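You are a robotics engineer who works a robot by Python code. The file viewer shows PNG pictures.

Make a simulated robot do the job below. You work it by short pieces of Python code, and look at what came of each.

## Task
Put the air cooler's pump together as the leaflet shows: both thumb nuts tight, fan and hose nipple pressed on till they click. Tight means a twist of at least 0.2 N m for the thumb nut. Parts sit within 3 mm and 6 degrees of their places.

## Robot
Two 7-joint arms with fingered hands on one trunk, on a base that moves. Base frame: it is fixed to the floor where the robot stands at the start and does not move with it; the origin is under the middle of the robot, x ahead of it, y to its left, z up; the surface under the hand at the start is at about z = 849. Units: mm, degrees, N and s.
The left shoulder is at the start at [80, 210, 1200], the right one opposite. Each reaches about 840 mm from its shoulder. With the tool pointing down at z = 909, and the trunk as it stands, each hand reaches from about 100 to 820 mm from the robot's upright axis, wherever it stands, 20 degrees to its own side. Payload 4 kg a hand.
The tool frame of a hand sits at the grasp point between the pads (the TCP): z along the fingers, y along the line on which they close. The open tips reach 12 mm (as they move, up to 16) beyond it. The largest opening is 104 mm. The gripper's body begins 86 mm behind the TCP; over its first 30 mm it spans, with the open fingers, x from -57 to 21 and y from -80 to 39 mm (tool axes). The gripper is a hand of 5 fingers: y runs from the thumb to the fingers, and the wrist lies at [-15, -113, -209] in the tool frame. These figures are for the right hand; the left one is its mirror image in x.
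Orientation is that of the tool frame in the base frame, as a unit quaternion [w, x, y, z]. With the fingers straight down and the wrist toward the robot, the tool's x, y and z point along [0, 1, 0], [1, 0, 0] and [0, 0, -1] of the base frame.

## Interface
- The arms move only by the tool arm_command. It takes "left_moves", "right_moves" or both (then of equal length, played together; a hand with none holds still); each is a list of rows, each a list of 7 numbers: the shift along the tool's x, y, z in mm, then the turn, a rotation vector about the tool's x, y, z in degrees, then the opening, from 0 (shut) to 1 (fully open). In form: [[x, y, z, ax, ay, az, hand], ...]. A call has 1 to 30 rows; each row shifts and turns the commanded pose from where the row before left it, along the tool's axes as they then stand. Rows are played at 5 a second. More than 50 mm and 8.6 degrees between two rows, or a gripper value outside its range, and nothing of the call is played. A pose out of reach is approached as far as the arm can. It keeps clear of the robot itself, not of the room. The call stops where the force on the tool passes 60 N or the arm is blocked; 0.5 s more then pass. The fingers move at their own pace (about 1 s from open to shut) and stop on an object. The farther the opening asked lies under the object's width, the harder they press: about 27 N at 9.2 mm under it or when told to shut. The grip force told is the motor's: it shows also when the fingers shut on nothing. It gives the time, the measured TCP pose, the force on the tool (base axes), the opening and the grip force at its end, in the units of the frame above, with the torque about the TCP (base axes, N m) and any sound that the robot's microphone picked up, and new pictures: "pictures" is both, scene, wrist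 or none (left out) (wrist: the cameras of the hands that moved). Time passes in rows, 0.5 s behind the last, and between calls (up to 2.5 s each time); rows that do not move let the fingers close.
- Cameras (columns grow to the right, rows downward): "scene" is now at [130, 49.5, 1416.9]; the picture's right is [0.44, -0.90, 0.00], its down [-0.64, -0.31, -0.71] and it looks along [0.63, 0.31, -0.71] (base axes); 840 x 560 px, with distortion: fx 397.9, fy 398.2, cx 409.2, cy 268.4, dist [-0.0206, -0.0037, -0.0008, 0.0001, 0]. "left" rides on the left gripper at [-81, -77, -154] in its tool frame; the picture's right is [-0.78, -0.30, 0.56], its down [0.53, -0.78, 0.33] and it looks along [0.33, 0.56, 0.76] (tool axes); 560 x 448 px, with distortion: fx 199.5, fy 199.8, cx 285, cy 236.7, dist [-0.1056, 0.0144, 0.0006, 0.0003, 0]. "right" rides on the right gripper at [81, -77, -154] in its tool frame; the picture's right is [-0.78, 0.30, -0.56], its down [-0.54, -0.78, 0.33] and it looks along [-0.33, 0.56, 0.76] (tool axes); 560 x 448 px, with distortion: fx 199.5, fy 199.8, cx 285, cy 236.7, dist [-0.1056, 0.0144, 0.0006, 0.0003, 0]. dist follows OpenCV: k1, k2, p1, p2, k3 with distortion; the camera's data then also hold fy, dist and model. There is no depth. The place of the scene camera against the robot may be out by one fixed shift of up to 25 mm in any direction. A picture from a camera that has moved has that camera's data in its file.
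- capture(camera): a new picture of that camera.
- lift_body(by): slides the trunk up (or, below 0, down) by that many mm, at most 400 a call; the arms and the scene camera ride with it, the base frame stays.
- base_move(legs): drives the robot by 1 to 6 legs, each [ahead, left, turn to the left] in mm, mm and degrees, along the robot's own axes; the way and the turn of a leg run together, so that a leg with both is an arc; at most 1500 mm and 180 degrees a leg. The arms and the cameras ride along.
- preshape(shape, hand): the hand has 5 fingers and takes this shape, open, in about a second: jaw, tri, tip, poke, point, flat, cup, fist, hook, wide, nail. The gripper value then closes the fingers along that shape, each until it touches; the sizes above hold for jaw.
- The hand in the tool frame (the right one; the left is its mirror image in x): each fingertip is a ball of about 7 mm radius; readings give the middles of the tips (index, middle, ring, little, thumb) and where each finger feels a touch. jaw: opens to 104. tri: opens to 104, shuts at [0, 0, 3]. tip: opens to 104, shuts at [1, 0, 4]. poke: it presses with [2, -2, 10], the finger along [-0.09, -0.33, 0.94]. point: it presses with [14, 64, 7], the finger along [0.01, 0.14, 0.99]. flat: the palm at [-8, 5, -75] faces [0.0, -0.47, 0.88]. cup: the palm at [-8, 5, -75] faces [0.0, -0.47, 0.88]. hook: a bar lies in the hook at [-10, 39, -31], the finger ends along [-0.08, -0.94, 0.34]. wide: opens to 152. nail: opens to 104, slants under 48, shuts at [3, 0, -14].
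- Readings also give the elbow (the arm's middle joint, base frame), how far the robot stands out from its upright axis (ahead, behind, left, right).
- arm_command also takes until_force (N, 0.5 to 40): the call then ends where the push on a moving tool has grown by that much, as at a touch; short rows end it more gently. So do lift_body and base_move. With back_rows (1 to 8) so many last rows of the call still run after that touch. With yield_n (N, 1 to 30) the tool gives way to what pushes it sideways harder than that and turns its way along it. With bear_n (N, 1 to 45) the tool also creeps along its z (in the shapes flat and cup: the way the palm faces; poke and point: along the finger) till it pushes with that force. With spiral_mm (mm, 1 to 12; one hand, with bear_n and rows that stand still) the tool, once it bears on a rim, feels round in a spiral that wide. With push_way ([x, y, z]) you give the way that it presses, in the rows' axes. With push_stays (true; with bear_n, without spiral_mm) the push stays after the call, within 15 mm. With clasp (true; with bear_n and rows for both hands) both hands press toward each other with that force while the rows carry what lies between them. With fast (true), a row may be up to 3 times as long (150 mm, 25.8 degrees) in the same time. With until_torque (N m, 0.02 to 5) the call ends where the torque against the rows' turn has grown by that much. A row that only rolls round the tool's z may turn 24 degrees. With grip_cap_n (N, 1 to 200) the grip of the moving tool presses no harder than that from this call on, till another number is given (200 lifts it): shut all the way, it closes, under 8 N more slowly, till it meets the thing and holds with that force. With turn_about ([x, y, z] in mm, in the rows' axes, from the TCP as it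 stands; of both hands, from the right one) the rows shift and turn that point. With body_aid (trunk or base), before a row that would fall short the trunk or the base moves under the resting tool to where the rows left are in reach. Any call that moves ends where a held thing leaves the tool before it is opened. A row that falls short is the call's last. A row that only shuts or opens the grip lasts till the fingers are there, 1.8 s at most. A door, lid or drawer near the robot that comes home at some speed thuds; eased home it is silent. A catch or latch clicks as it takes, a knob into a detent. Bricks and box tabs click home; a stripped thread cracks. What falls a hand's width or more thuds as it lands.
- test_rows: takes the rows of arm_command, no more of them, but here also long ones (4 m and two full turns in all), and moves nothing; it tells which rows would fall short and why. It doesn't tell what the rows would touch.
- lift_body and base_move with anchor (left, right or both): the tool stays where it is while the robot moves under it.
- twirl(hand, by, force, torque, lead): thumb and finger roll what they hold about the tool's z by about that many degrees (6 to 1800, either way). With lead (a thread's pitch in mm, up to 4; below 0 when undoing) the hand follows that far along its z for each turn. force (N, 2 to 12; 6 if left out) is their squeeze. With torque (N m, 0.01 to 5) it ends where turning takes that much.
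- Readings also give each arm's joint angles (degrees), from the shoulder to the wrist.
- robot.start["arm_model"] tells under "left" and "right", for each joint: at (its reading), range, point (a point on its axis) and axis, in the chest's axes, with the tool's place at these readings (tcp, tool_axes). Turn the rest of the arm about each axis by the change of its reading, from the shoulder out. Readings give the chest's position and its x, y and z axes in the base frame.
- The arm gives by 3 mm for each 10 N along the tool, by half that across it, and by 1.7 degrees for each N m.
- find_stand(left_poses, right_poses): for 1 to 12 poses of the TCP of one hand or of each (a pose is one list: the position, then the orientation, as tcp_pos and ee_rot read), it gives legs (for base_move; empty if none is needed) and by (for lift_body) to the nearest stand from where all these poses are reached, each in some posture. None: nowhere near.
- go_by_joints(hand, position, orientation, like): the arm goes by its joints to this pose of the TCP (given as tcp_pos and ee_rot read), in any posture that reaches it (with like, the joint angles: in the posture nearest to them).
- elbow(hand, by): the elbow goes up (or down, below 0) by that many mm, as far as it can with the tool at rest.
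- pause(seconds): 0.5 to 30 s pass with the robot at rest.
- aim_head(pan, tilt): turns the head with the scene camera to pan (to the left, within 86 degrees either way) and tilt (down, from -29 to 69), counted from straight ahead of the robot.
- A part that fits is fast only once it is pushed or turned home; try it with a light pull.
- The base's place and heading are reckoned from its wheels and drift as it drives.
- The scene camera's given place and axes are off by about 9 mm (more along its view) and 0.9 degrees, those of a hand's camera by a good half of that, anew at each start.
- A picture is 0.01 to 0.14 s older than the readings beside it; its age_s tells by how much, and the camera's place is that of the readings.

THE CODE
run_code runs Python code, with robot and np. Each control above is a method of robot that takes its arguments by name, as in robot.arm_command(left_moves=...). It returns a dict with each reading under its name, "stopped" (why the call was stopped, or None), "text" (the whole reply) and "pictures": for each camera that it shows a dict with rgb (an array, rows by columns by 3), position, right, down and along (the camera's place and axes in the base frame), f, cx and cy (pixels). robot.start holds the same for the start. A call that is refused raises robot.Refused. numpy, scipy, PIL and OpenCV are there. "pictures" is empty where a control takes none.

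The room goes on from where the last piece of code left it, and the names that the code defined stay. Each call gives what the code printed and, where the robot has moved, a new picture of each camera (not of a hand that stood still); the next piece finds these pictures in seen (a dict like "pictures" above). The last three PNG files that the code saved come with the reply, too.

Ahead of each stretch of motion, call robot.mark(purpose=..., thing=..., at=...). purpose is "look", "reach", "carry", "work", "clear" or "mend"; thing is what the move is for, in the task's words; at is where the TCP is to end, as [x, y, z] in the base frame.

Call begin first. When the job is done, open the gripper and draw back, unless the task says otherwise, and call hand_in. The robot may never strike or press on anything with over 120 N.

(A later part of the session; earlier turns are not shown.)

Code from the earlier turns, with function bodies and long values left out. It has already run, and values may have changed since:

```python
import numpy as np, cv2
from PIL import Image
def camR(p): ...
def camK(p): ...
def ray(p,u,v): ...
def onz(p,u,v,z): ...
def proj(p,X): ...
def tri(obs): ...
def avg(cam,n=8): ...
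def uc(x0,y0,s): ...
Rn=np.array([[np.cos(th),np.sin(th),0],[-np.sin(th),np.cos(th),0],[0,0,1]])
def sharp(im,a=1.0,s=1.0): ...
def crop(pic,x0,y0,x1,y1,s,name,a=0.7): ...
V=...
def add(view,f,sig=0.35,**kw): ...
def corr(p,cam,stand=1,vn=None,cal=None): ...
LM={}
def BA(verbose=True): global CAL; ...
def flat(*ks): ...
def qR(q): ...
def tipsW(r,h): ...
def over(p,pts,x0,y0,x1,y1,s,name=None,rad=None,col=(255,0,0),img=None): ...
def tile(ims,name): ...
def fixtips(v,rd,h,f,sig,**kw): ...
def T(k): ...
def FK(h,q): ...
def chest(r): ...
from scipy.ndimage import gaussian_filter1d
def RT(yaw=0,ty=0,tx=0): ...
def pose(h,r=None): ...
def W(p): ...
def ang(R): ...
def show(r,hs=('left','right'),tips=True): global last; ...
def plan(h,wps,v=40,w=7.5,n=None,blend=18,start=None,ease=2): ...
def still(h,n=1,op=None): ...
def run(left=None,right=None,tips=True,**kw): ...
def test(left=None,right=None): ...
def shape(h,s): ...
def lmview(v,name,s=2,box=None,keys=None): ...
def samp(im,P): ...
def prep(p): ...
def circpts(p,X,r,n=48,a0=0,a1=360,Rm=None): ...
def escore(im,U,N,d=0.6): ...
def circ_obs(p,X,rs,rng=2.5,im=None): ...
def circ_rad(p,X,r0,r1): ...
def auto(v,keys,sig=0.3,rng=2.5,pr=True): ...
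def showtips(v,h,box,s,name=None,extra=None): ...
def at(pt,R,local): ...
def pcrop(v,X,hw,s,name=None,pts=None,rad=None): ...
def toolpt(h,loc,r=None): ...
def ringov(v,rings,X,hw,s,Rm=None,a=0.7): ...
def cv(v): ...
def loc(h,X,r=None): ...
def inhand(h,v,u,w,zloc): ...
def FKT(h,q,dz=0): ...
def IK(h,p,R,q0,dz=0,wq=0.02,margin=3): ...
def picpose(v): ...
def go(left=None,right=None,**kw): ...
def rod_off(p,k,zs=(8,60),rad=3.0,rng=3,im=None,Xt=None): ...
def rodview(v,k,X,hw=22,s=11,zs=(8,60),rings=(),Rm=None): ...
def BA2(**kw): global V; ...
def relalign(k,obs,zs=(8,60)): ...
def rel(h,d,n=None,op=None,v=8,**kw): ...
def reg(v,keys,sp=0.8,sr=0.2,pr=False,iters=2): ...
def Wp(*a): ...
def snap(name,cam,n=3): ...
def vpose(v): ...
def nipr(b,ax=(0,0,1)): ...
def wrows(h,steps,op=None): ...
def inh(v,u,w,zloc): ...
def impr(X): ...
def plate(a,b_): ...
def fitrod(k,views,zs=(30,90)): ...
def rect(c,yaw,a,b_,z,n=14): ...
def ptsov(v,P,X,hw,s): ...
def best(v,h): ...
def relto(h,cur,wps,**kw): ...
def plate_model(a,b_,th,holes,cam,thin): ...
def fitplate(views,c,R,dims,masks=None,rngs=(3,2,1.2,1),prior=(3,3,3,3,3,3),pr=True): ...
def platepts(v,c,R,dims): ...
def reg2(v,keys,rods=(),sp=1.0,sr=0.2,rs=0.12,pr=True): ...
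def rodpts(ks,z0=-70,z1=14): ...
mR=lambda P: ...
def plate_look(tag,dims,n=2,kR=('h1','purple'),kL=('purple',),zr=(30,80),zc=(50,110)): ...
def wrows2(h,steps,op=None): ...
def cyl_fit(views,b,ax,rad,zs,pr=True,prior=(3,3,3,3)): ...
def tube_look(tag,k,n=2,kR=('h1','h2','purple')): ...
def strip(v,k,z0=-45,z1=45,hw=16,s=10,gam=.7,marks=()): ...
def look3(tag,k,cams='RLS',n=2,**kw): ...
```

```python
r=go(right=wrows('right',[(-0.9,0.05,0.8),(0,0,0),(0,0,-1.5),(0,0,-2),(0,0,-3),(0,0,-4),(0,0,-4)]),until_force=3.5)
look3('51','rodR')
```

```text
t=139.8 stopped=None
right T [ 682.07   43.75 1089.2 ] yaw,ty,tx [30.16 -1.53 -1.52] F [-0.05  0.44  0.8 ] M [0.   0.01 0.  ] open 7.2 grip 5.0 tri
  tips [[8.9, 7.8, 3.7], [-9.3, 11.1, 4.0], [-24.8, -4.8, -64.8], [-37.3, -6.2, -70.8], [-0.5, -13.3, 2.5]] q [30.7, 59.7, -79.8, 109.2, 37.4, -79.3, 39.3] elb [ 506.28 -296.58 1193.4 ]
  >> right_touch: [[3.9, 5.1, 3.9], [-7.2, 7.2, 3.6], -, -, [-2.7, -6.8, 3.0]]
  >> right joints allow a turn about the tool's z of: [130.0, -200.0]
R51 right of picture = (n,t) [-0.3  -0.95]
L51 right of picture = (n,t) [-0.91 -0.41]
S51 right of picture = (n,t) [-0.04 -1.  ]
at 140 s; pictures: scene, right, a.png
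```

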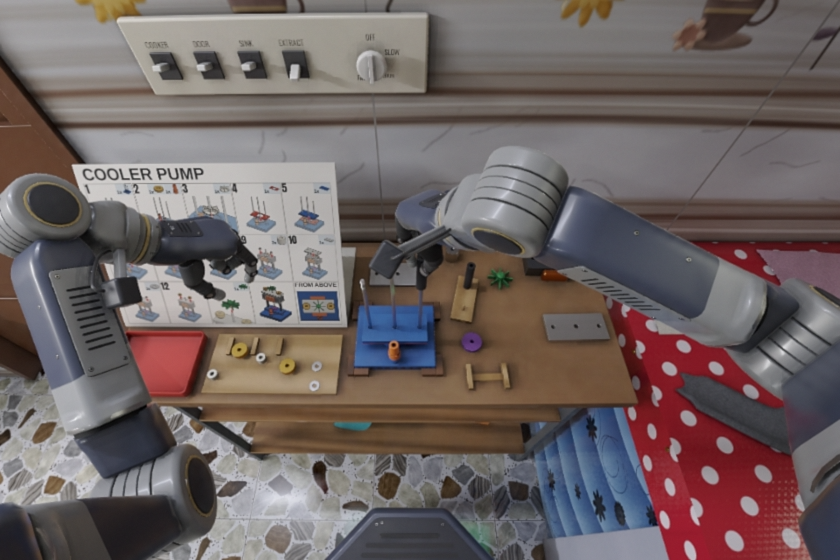

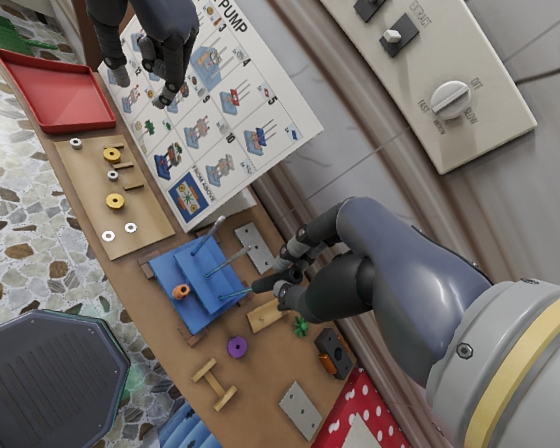

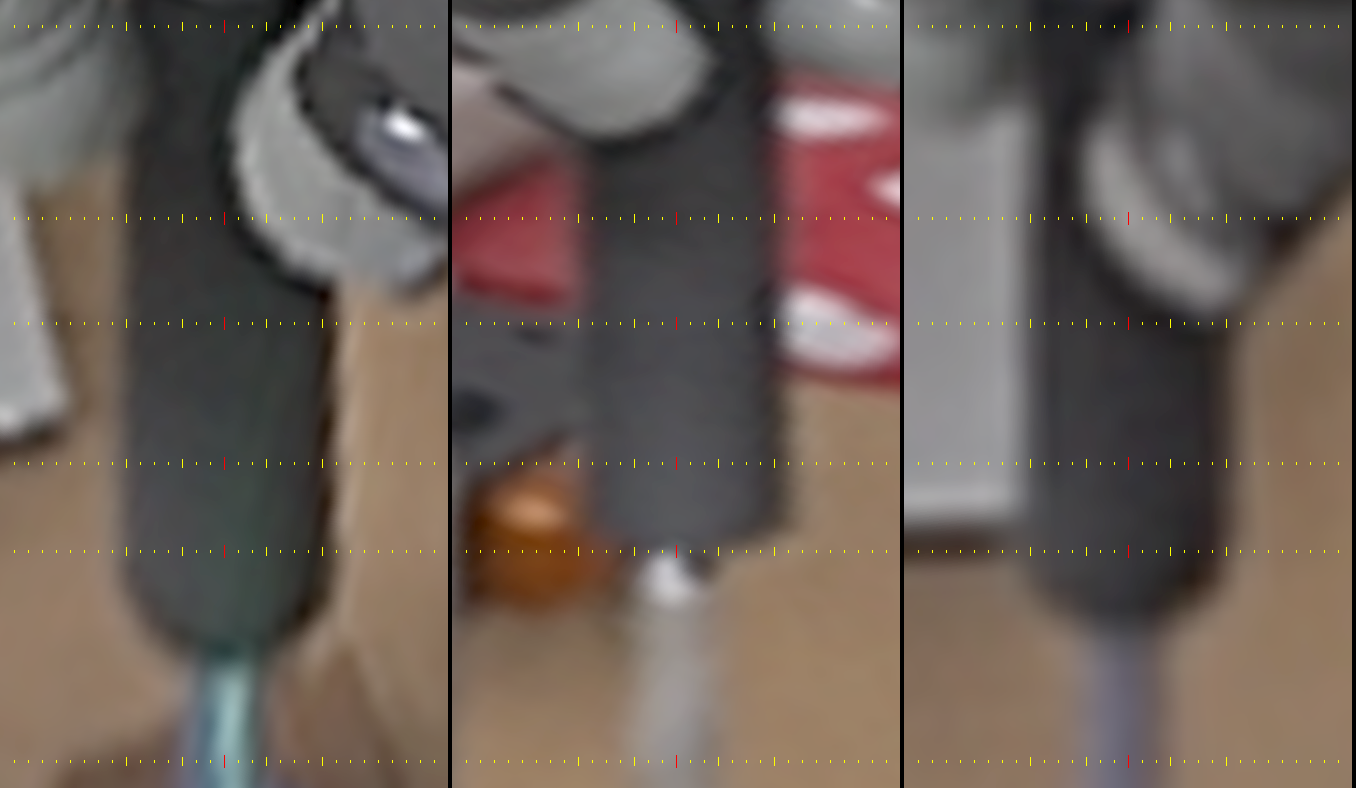

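```python
r=go(right=wrows('right',[(0,0,-5.2)]*20),until_force=3.0)
```

```text
t=140.9 stopped=stopped in row 3 (right hand): the force on the tool changed by as much as was asked; the commanded pose now lies on the row's line, as far along as the tool got
right T [ 682.01   43.88 1082.9 ] yaw,ty,tx [30.16 -1.53 -1.52] F [-0.49 -0.46 -0.3 ] M [-0.02 -0.    0.04] open 8.8 grip 5.7 tri
  tips [[8.9, 7.8, 3.7], [-8.8, 10.3, 3.4], [-24.8, -4.8, -64.8], [-37.3, -6.2, -70.8], [-0.5, -13.3, 2.5]] q [30.9, 58.7, -80.6, 109.0, 36.4, -78.6, 39.2] elb [ 509.08 -297.95 1192.7 ]
  >> right_touch: [[2.9, 5.1, 3.5], [-6.4, 5.9, 3.2], -, -, [-2.1, -7.2, 3.1]]
  >> right joints allow a turn about the tool's z of: [130.0, -200.0]
  >> stopped in row 3 (right hand): the force on the tool changed by as much as was asked; the commanded pose now lies on the row's line, as far along as the tool got
at 141 s; pictures: scene, right
```

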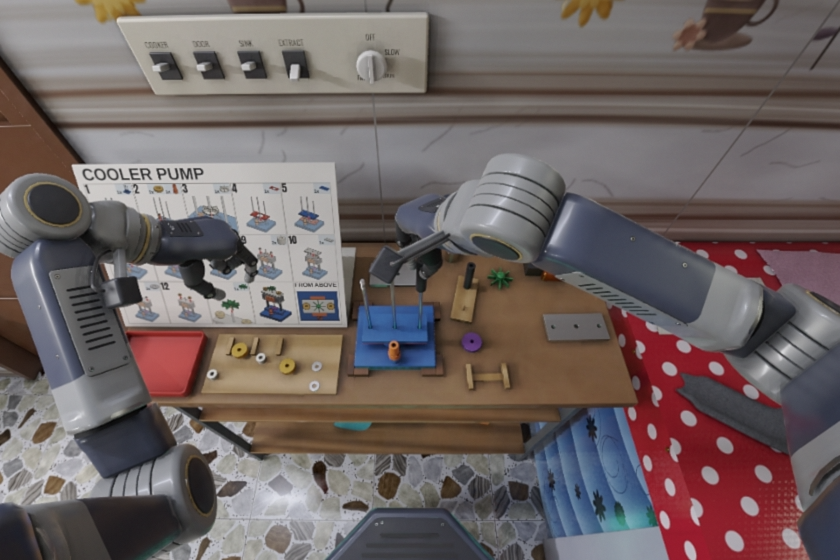

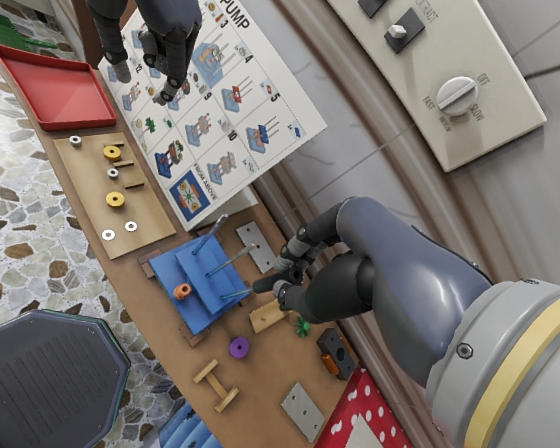

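```python
look3('52','rodR',z0=-65,z1=25)
```

```text
R52 right of picture = (n,t) [-0.3  -0.95]
L52 right of picture = (n,t) [-0.91 -0.4 ]
S52 right of picture = (n,t) [-0.04 -1.  ]
at 141 s; pictures: a.png
```

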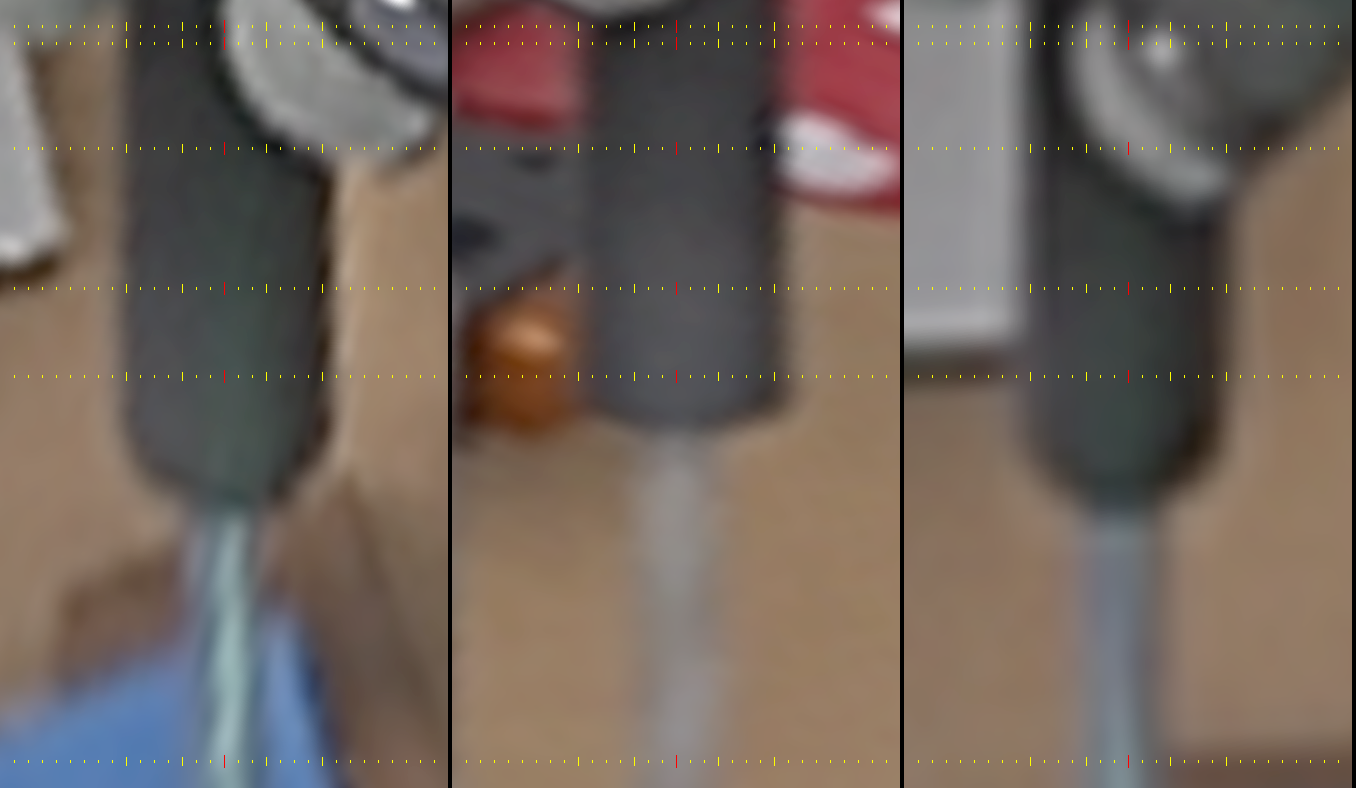

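```python
r=go(right=wrows('right',[(0.6,0.1,0.4),(0,0,-2),(0,0,-4)]+[(0,0,-5.15)]*18),until_force=3.5)
```

```text
t=142.3 stopped=stopped in row 4 (right hand): the force on the tool changed by as much as was asked; the commanded pose now lies on the row's line, as far along as the tool got
right T [ 682.31   43.23 1082.5 ] yaw,ty,tx [30.16 -1.53 -1.52] F [-0.12  0.26  0.1 ] M [-0.01  0.    0.04] open 8.0 grip 6.0 tri
  tips [[7.8, 7.4, 4.5], [-8.8, 10.3, 3.4], [-25.1, -4.0, -64.9], [-37.3, -6.2, -70.8], [-0.3, -12.0, 3.0]] q [31.0, 58.5, -80.5, 109.0, 36.3, -78.6, 39.0] elb [ 506.59 -296.91 1189.9 ]
  >> right_touch: [[3.4, 4.9, 4.4], [-6.8, 7.3, 3.2], -, -, [-1.8, -7.6, 3.4]]
  >> right joints allow a turn about the tool's z of: [130.0, -200.0]
  >> stopped in row 4 (right hand): the force on the tool changed by as much as was asked; the commanded pose now lies on the row's line, as far along as the tool got
at 142 s; pictures: scene
```

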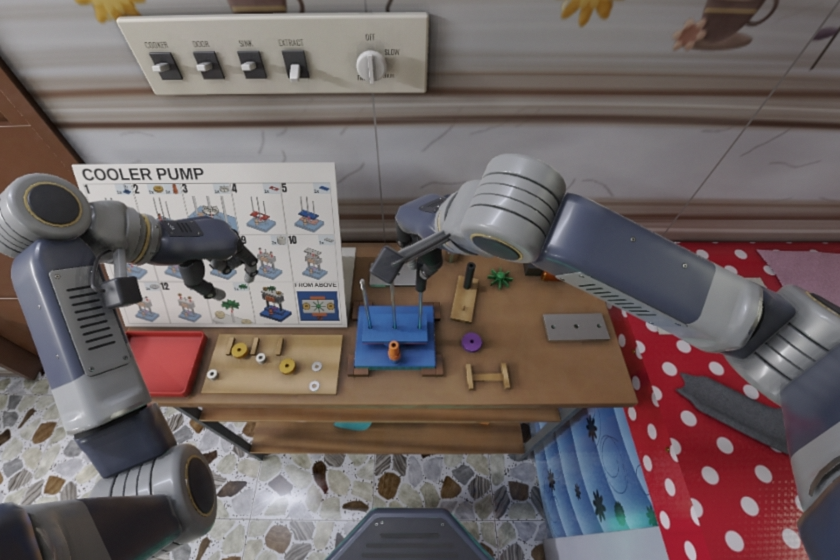

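```python
look3('53','rodR',n=3,z0=-65,z1=25)
Image.fromarray(np.hstack([crop(V['L53'][0],250,0,390,140,5,None),crop(V['R53'][0],200,200,340,340,5,None)])).save('b.png')
```

```text
R53 right of picture = (n,t) [-0.3  -0.95]
L53 right of picture = (n,t) [-0.91 -0.4 ]
S53 right of picture = (n,t) [-0.04 -1.  ]
at 142 s; pictures: a.png, b.png
```

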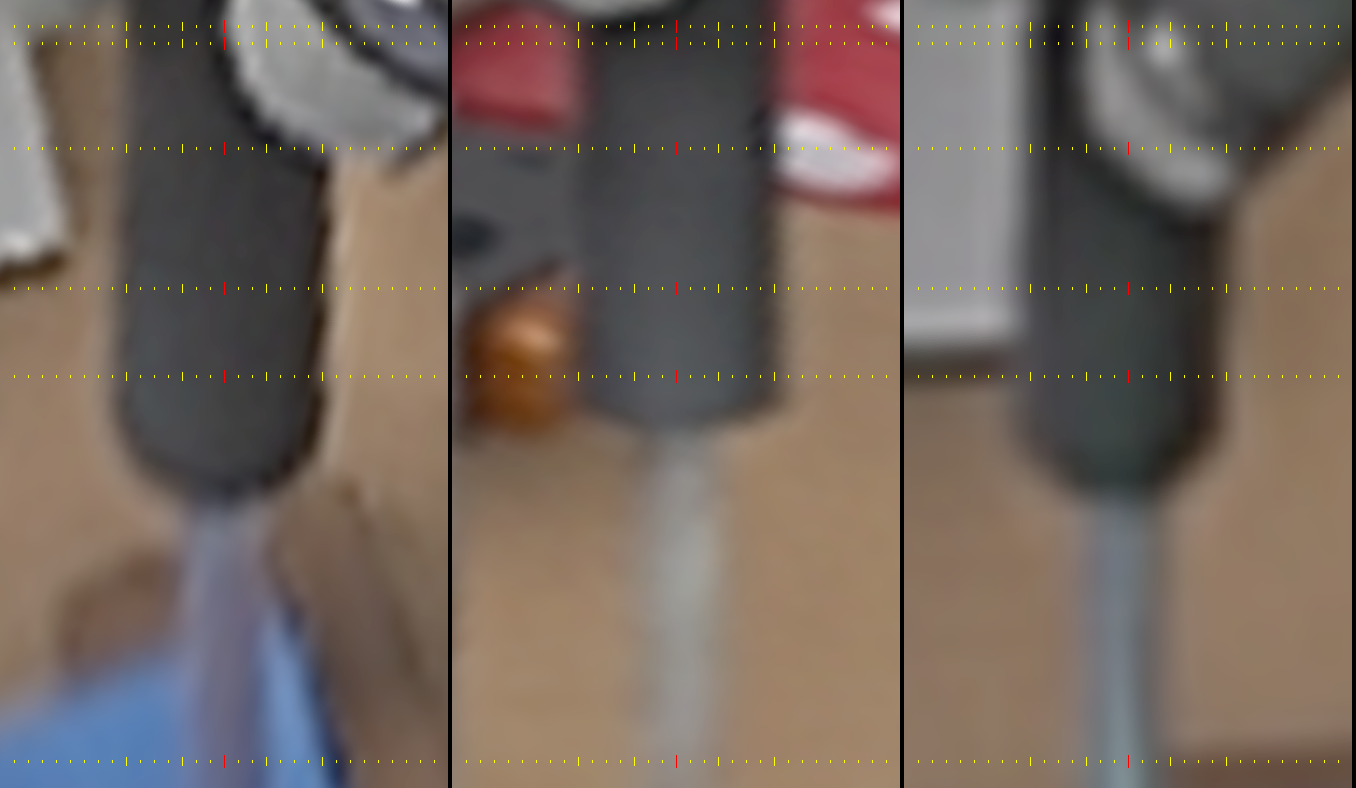

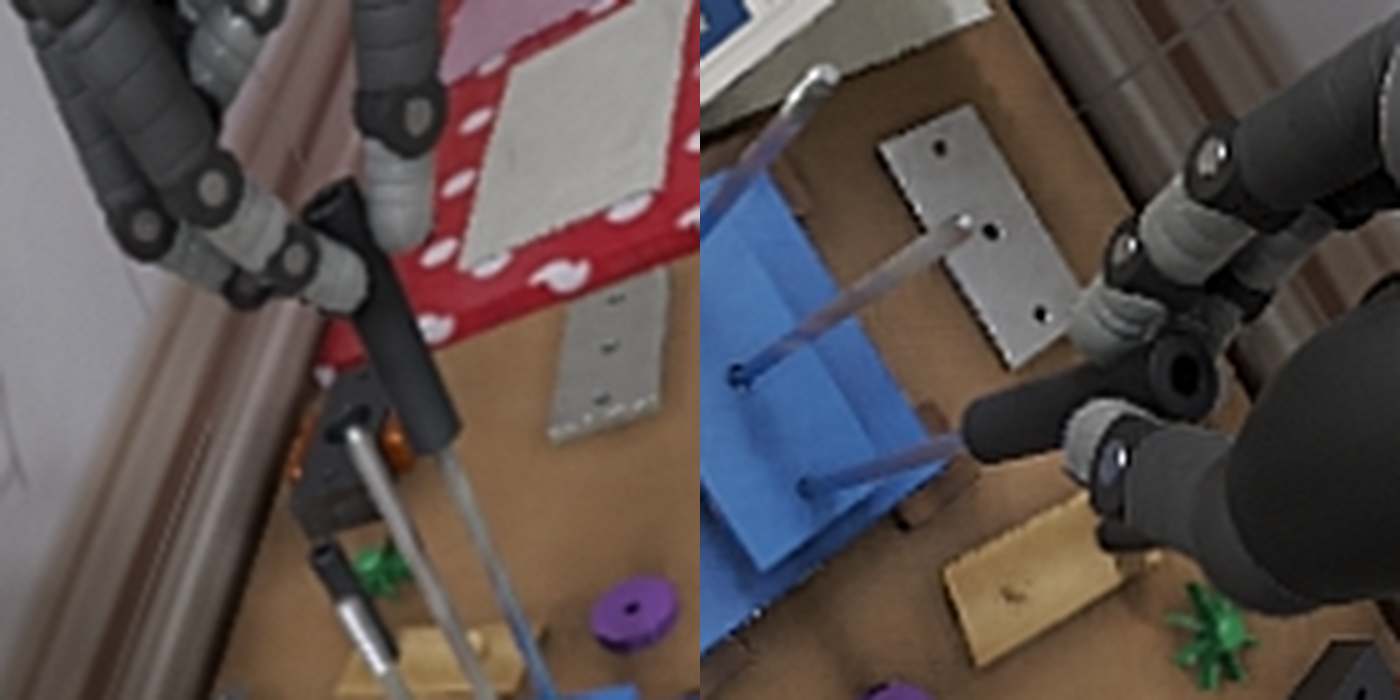

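```python
r=go(right=wrows('right',[(0,0,0.8),(0.4,-0.55,0),(0,0,0),(0,0,-2),(0,0,-3)]+[(0,0,-5.2)]*18),until_force=3.5)
```

```text
t=143.9 stopped=stopped in row 6 (right hand): the force on the tool changed by as much as was asked; the commanded pose now lies on the row's line, as far along as the tool got
right T [ 683.91   42.96 1083.  ] yaw,ty,tx [30.16 -1.56 -1.41] F [-1.25  0.36  0.3 ] M [-0.05  0.02 -0.03] open 8.1 grip 6.7 tri
  tips [[8.3, 8.8, 4.3], [-9.2, 12.2, 2.5], [-25.1, -4.0, -64.9], [-37.0, -6.0, -71.2], [-0.3, -12.0, 3.0]] q [31.0, 58.4, -80.4, 108.7, 36.3, -78.5, 38.7] elb [ 506.59 -296.91 1189.9 ]
  >> right_touch: [[3.1, 6.8, 4.1], [-6.4, 7.3, 2.6], -, -, [-1.3, -7.3, 3.2]]
  >> right joints allow a turn about the tool's z of: [130.0, -200.0]
  >> stopped in row 6 (right hand): the force on the tool changed by as much as was asked; the commanded pose now lies on the row's line, as far along as the tool got
at 144 s; pictures: scene
```

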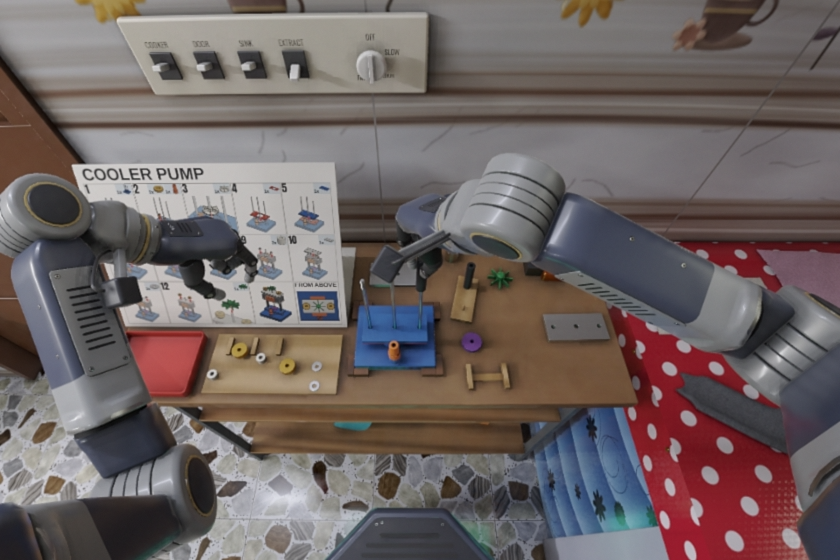

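```python
look3('54','rodR',n=4,z0=-65,z1=25)
def prof(v,k,za,zb,hw=12):
    p=cv(v); X=LM[k]; d=X-p['position']; e=np.cross(d,[0,0,1.]); e/=np.linalg.norm(e)
    xs=np.arange(-hw,hw,.05); zs=np.linspace(za,zb,30)
    P=X+xs[None,:,None]*e+zs[:,None,None]*np.array([0,0,1.]); U=proj(p,P.reshape(-1,3)).reshape(len(zs),len(xs),2).astype(np.float32)
    im=cv2.remap(p['rgb'].astype(np.float32),U[...,0],U[...,1],cv2.INTER_CUBIC).mean(0)
    g=np.linalg.norm(gaussian_filter1d(im,8,axis=0,order=1),axis=1)*20
    return xs,im,g
def edges(v,k,za,zb,r,rng=2.0):
    xs,im,g=prof(v,k,za,zb,hw=r+5); out=[]
    for s in (-1,1):
        m=np.abs(xs-s*r)<rng; i=np.argmax(g*m); out+=[xs[i],g[i]]
    return np.array([(out[0]+out[2])/2,out[2]-out[0],out[1],out[3]])
for tag in ('52','53','54'):
  for c in 'RLS':
    v=c+tag; print(v,'tube',edges(v,'rodR',-19,-10,7),edges(v,'rodR',-5,4,7)[:2],'rod',edges(v,'rodR',-45,-35,3),edges(v,'rodR',-60,-48,3)[:2])
```

```text
R54 right of picture = (n,t) [-0.29 -0.96]
L54 right of picture = (n,t) [-0.91 -0.4 ]
S54 right of picture = (n,t) [-0.04 -1.  ]
R52 tube [ 0.23 15.35 36.41 83.93] [ 0.35 15.3 ] rod [-0.68  4.05 23.27 45.24] [0.17 2.35]
L52 tube [ 0.4  15.5  18.33 35.87] [ 0.75 14.6 ] rod [-0.25  3.8  10.27  9.69] [1.  4.3]
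S52 tube [ 0.05 15.   22.12 35.61] [ 0.1 15.3] rod [-0.18  6.85 10.97 18.9 ] [-0.43  6.25]
R53 tube [-0.27 15.35 39.52 88.11] [ 0.1 15.3] rod [ 0.1   6.1  20.33 17.89] [0.67 4.65]
L53 tube [-0.2  15.8  25.04 40.61] [ 0.35 14.7 ] rod [ 0.9   4.2  13.66 18.51] [0.67 3.75]
S53 tube [-0.6  15.1  20.7  39.18] [ 0.13 15.45] rod [-0.1   6.8  10.87 17.3 ] [-1.18  4.45]
R54 tube [ 1.23 15.25 39.14 88.55] [ 1.35 15.2 ] rod [ 0.82  4.25 19.83 64.11] [0.9 3.8]
L54 tube [-0.47 15.25 20.65 38.  ] [-0.52 14.85] rod [ 0.62  3.45 11.24 12.27] [0.85 4.2 ]
S54 tube [-0.1  14.6  20.94 37.59] [ 0.1 15.1] rod [-0.08  6.55 10.4  18.25] [-0.33  5.95]
at 144 s; pictures: a.png
```

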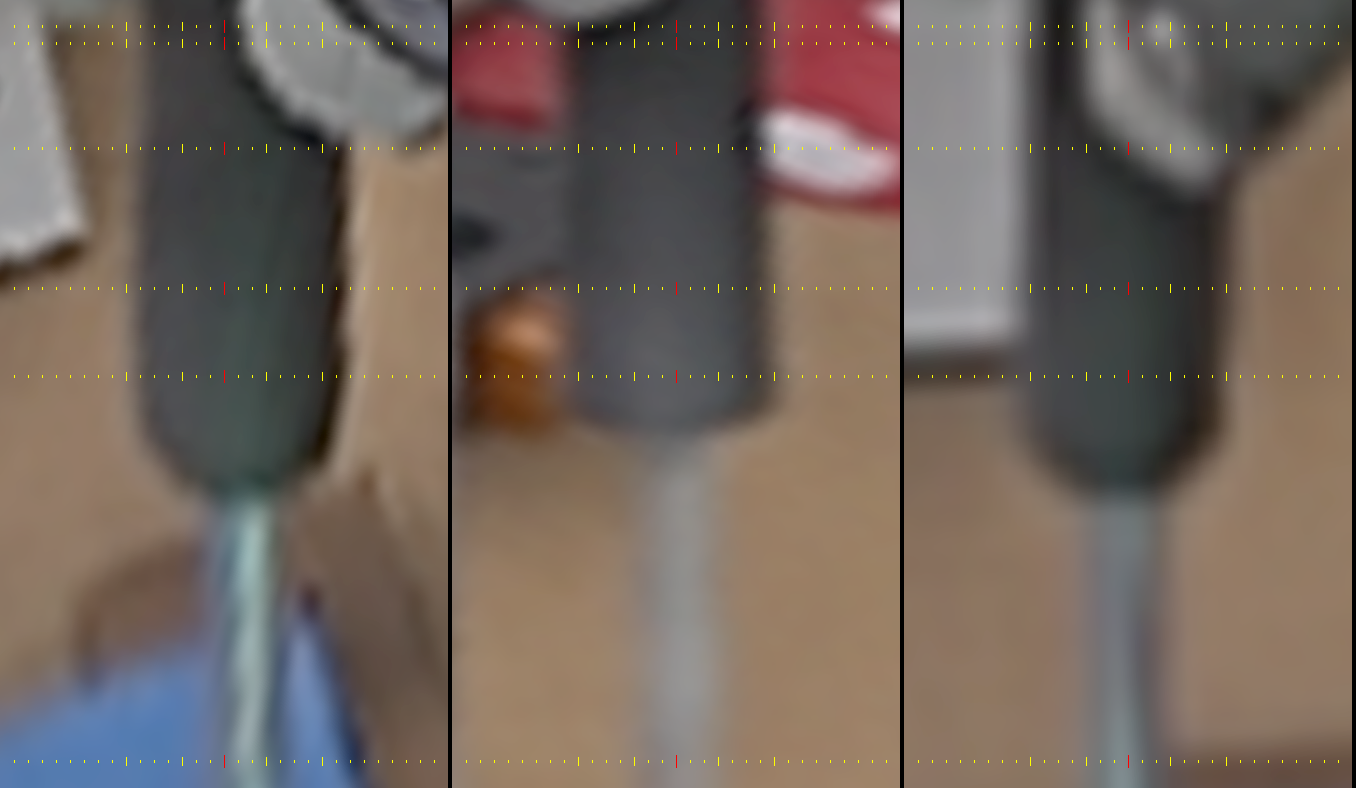

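```python
def wig(h,c=(0,0),rs=(0.4,1.2),n=12,per=6,op=None):
    P=[np.zeros(2),np.array(c,float)]+[np.array(c)+r*np.array([np.cos(2*np.pi*i/per),np.sin(2*np.pi*i/per)]) for i,r in enumerate(np.linspace(*rs,n))]+[np.array(c,float)]
    return wrows(h,[(*(P[i+1]-P[i]),0) for i in range(len(P)-1)],op)
robot.mark(purpose='work',thing='black tube down the right stud',at=W([683,43.5,985]))
r=go(right=wig('right',(-0.7,0.05)),bear_n=2)
```

```text
t=147.2 stopped=None
right T [ 682.71   42.02 1070.  ] yaw,ty,tx [30.16 -1.53 -1.52] F [-0.88  0.22 -0.2 ] M [-0.04  0.05  0.02] open 8.4 grip 7.5 tri
  tips [[8.3, 8.8, 4.3], [-9.2, 12.2, 2.5], [-25.1, -4.0, -64.9], [-37.0, -6.0, -71.2], [-0.3, -12.0, 3.0]] q [32.0, 56.7, -82.0, 108.3, 34.5, -77.0, 38.3] elb [ 500.82 -296.36 1181.4 ]
  >> right_touch: [[3.7, 5.7, 4.4], [-7.2, 7.4, 3.1], -, -, [-2.1, -7.7, 3.3]]
  >> right joints allow a turn about the tool's z of: [130.0, -200.0]
at 147 s; pictures: scene, right
```

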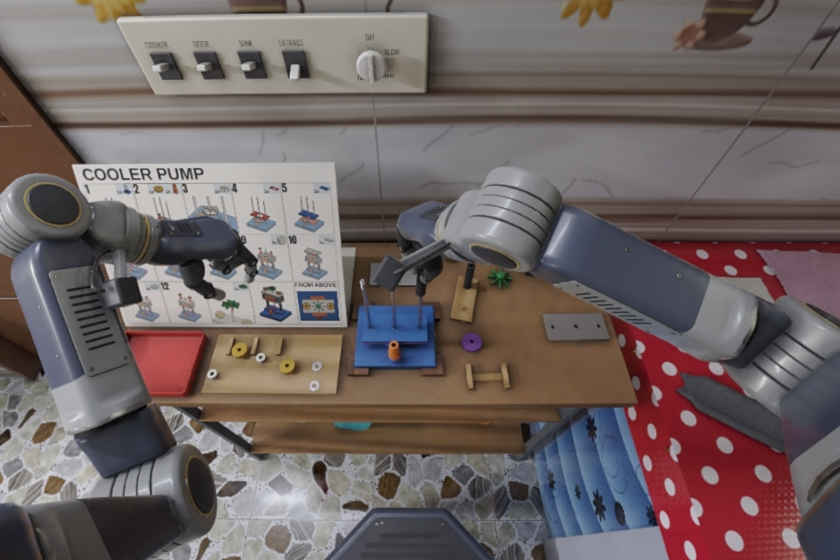

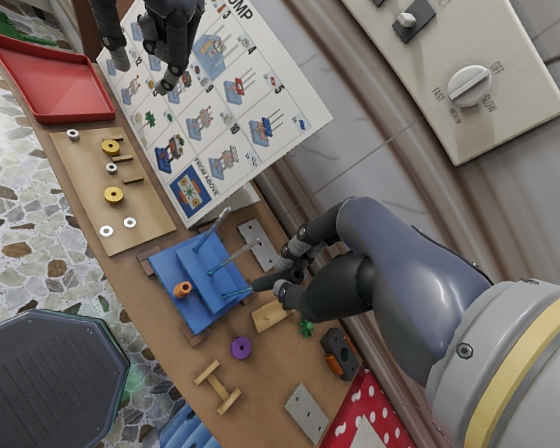

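```python
r=go(right=wrows('right',[(-0.3,0.2,-4.5)]+[(0,0,-5)]*16),until_force=3.5)
```

```text
t=151.1 stopped=None
right T [683.28  43.83 985.4 ] yaw,ty,tx [30.16 -1.56 -1.41] F [-2.63  1.83  0.4 ] M [ 0.01  0.01 -0.02] open 8.6 grip 6.8 tri
  tips [[8.3, 8.8, 4.3], [-8.7, 10.8, 3.0], [-25.1, -4.0, -64.9], [-37.0, -6.0, -71.2], [0.7, -12.4, 3.5]] q [36.5, 47.4, -92.1, 101.5, 24.3, -65.2, 37.0] elb [ 465.76 -298.23 1146.6 ]
  >> right_touch: [[3.6, 5.7, 4.5], [-6.6, 7.7, 3.7], -, -, [-1.6, -7.4, 3.1]]
  >> right joints allow a turn about the tool's z of: [80.0, -190.0]
at 151 s; pictures: scene, right
```

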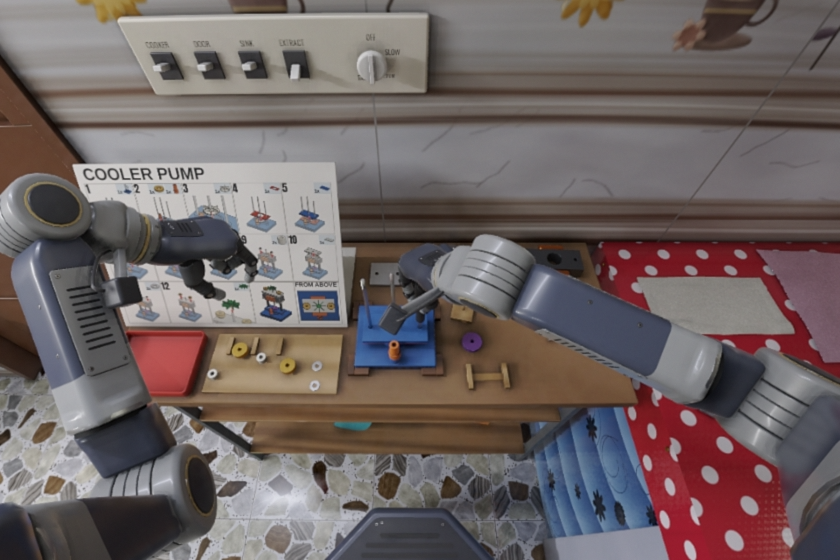

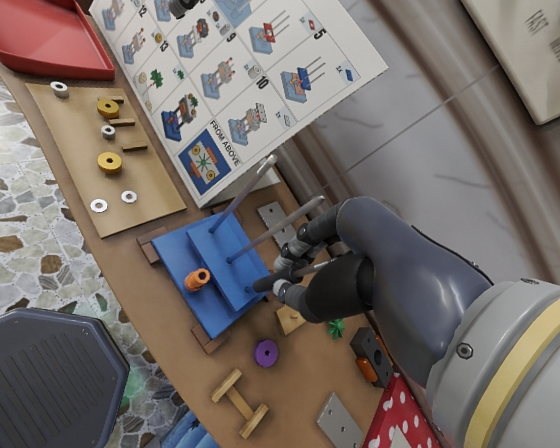

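```python
robot.mark(purpose='clear',thing='black tube on the right stud',at=W([683,44,1072]))
r=go(right=wrows('right',[(-0.6,0.4,0)],32),tips=False)
Rt2=RT(45); g2=at([793.3,-50.8,919],Rt2,[-0.8,0,3.5]); print(g2)
robot.mark(purpose='reach',thing='second black tube',at=W(g2))
p,R=pose('right')
rows=plan('right',[([683,44,1045],R,32),([684,43,1082],RT(32),32),([745,-15,1075],RT(42),34),([g2[0],g2[1],975],Rt2,34),(g2+[0,0,0],Rt2,34)],v=36,blend=14)
print(len(rows)); r=go(right=rows)
snap('R55','right',2); snap('S55','scene',2); snap('L55','left',2)
Image.fromarray(np.hstack([crop(V['R55'][0],210,200,370,360,5,None),crop(V['L55'][0],280,20,440,180,5,None)])).save('b.png')
```

```text
t=152.7 stopped=None
right T [683.17  42.7  985.1 ] yaw,ty,tx [30.16 -1.53 -1.52] F [ 0.1   0.28 -0.1 ] M [-0.01  0.04  0.  ] open 32.5 grip 0.0 tri
  >> right joints allow a turn about the tool's z of: [80.0, -190.0]
[792.73 -50.23 922.5 ]
12
t=155.6 stopped=None
right T [793.01 -50.56 923.5 ] yaw,ty,tx [44.95  0.06  0.25] F [0.09 0.82 0.6 ] M [ 0.01  0.01 -0.05] open 34.3 grip 0.1 tri
  tips [[9.3, 24.4, 4.3], [-9.2, 23.4, 2.2], [-24.7, -6.7, -55.3], [-35.7, -7.6, -62.3], [-0.3, -24.8, 2.9]] q [37.3, 51.3, -81.4, 68.2, 62.5, -47.5, -19.4] elb [ 471.31 -303.93 1159.7 ]
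  >> right joints allow a turn about the tool's z of: [150.0, -70.0]
at 156 s; pictures: scene, right, b.png
```

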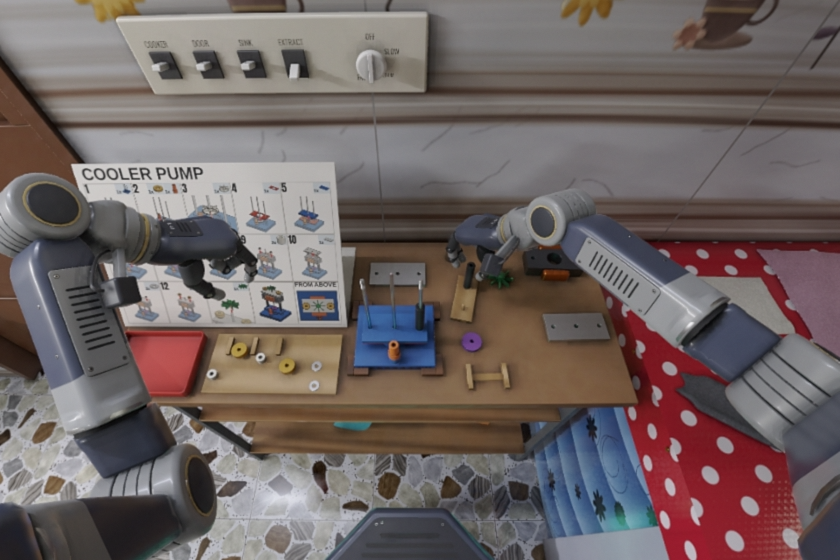

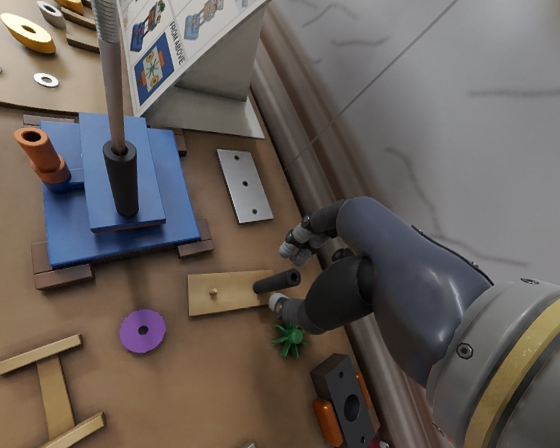

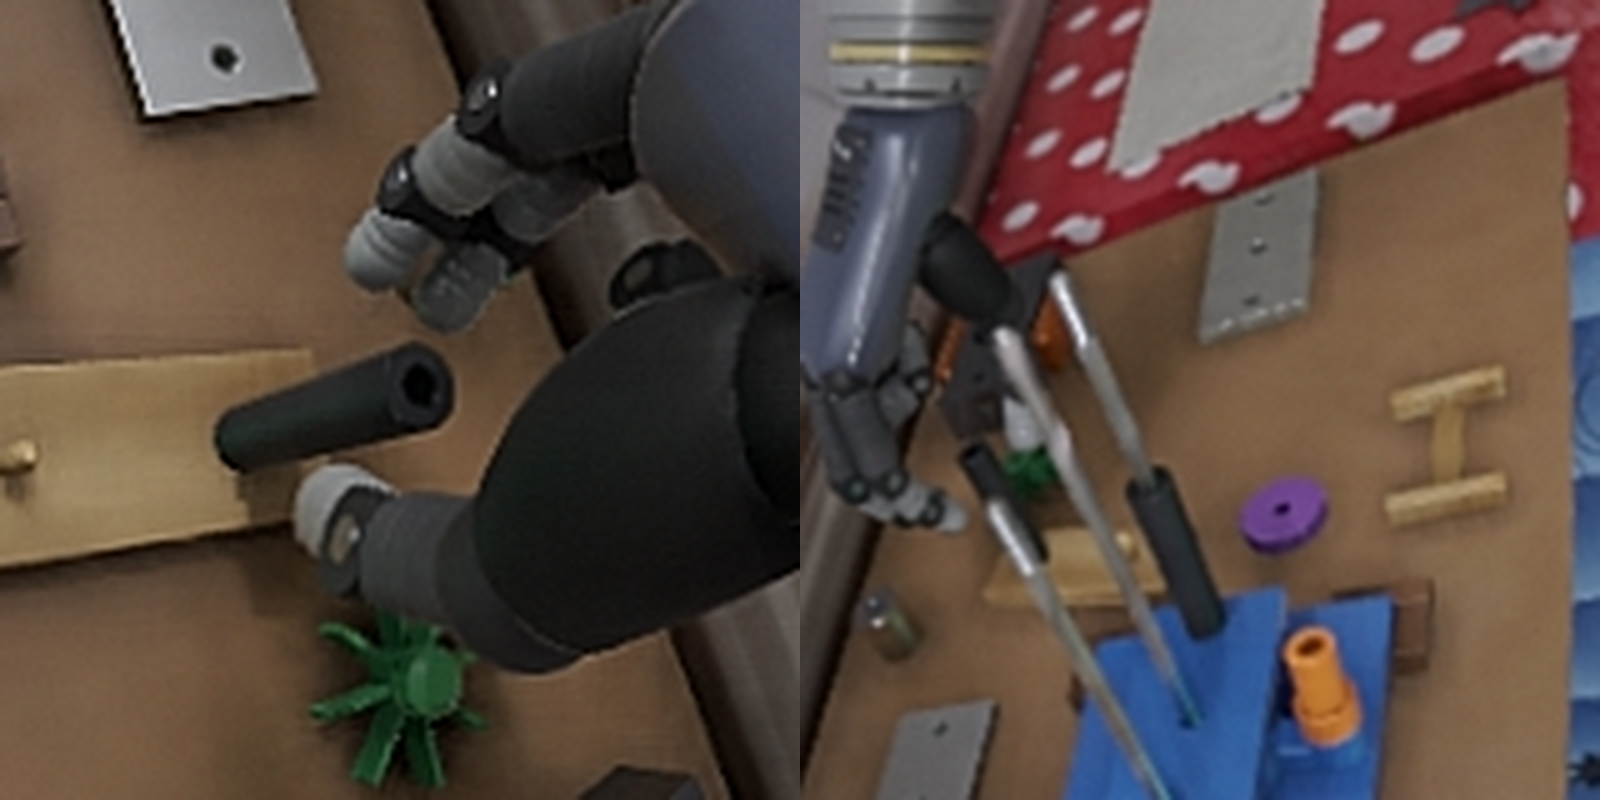

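```python
reg('R55',['h1','h2','h3','purple','w1','tube2'])
print(vpose('R55')[0]); 
u=uc(210,200,5)(420,385); print(inh('R55',*u,-8),inh('R55',*u,-9))
pv,Rv=vpose('R55'); print(Rv.T@(T('tube2')-pv))
```

```text
R55 reg [ 0.03 -0.27  0.79  0.03  0.3   0.04] med 0.25 []
[792.24 -49.68 923.27]
[-2.1  -0.01 -8.  ] [-1.52 -0.53 -9.  ]
[-1.49 -0.11 -8.24]
at 156 s; pictures: none, as the robot has not moved
```

```python
r=go(right=wrows('right',[(0.3,-0.3,0)],0),grip_cap_n=7)
tgt=at(T('rodL')+[0,0,6],Rt2,[-1.2,0,62]); print(tgt)
robot.mark(purpose='carry',thing='second black tube onto the left stud',at=W(tgt))
p,R=pose('right')
r=go(right=wrows('right',[(0,0,4),(0,0,8),(0,0,12)]),tips=False)
rows=plan('right',[([790,-45,990],Rt2),([745,85,1120],Rt2),([700,125,1128],Rt2),(tgt+[0,0,8],Rt2),(tgt,Rt2)],v=34,blend=14)
print(len(rows)); r=go(right=rows)
look3('56','rodL')
```

```text
t=157.1 stopped=None
right T [793.15 -50.18 924.  ] yaw,ty,tx [44.95  0.06  0.25] F [0.57 0.96 0.1 ] M [ 0.01  0.02 -0.01] open 7.5 grip 4.7 tri
  tips [[10.0, 6.9, 3.9], [-8.7, 12.7, 4.8], [-25.1, -7.1, -55.1], [-35.7, -7.6, -62.3], [-1.0, -12.5, 2.6]] q [37.2, 51.3, -81.3, 68.2, 62.4, -47.6, -19.3] elb [ 471.31 -303.93 1159.7 ]
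  >> right_touch: [[3.1, 4.0, 4.2], [-6.2, 8.3, 3.7], -, -, [-1.7, -6.3, 3.3]]
  >> right joints allow a turn about the tool's z of: [150.0, -70.0]
[ 683.    131.05 1111.38]
t=158.1 stopped=None
right T [792.51 -50.48 947.1 ] yaw,ty,tx [44.95  0.06  0.25] F [0.48 0.14 0.7 ] M [ 0.01 -0.03 -0.01] open 6.0 grip 5.1 tri
  >> right_touch: [[3.5, 3.2, 3.1], [-6.1, 7.2, 4.4], -, -, [-1.9, -7.3, 2.9]]
  >> right joints allow a turn about the tool's z of: [160.0, -70.0]
12
t=161.0 stopped=None
right T [ 681.95  129.28 1109.4 ] yaw,ty,tx [44.95 -0.45 -0.1 ] F [-0.73  0.06  0.4 ] M [ 0.01 -0.    0.02] open 5.9 grip 5.2 tri
  tips [[9.1, 5.6, 4.6], [-9.0, 12.5, 3.3], [-24.8, -6.0, -63.7], [-37.4, -5.2, -68.5], [-1.0, -12.5, 2.6]] q [15.9, 67.7, -76.2, 97.9, 49.3, -74.0, 31.6] elb [ 558.98 -243.13 1234.5 ]
  >> right_touch: [[3.5, 1.8, 5.0], [-6.7, 7.7, 4.0], -, -, [-3.0, -6.9, 3.0]]
  >> right joints allow a turn about the tool's z of: [160.0, -140.0]
R56 right of picture = (n,t) [-0.06 -1.  ]
L56 right of picture = (n,t) [-0.84 -0.54]
S56 right of picture = (n,t) [ 0.22 -0.97]
at 161 s; pictures: scene, right, a.png
```

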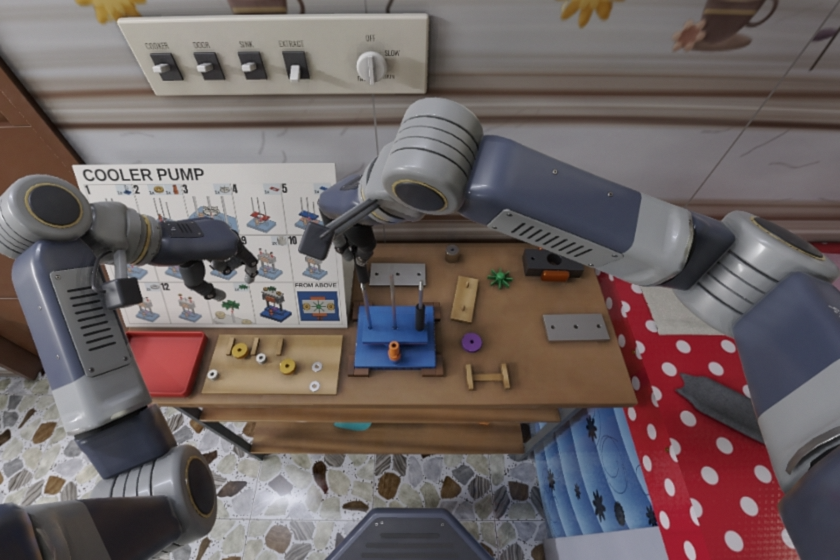

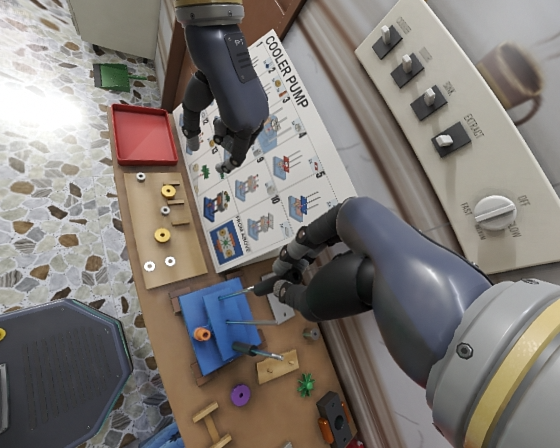

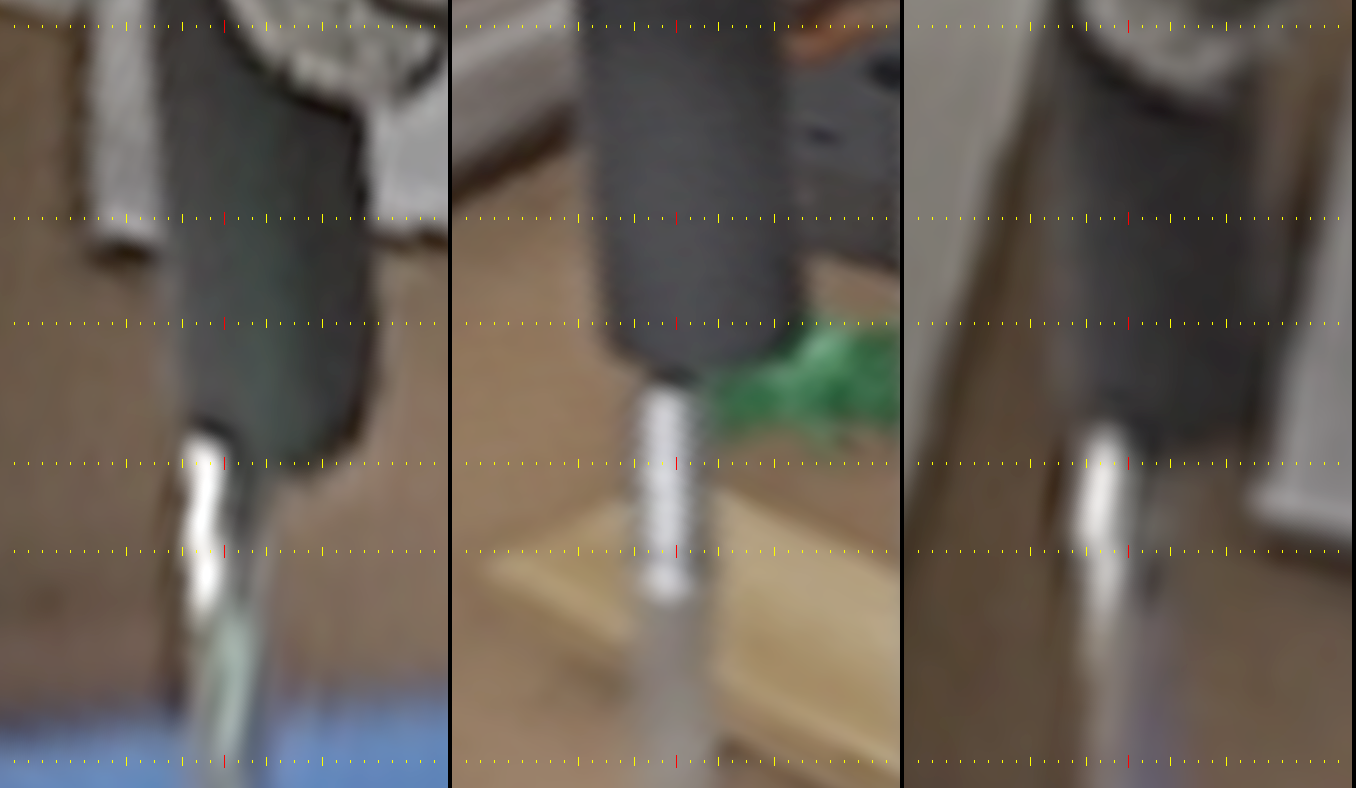

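```python
r=go(right=wrows2('right',[(-1.6,1.0,-2.5,2.2,-1.9,0)]),tips=False)
look3('57','rodL')
```

```text
t=161.5 stopped=None
right T [ 680.14  131.88 1108.7 ] yaw,ty,tx [44.95  0.21 -3.12] F [-0.57 -0.11  0.1 ] M [-0.02 -0.02  0.01] open 5.9 grip 4.8 tri
  >> right_touch: [[2.9, 2.8, 4.8], [-7.0, 7.9, 3.4], -, -, [-3.1, -6.8, 3.3]]
  >> right joints allow a turn about the tool's z of: [150.0, -180.0]
R57 right of picture = (n,t) [-0.01 -1.  ]
L57 right of picture = (n,t) [-0.84 -0.54]
S57 right of picture = (n,t) [ 0.22 -0.97]
at 162 s; pictures: scene, right, a.png
```

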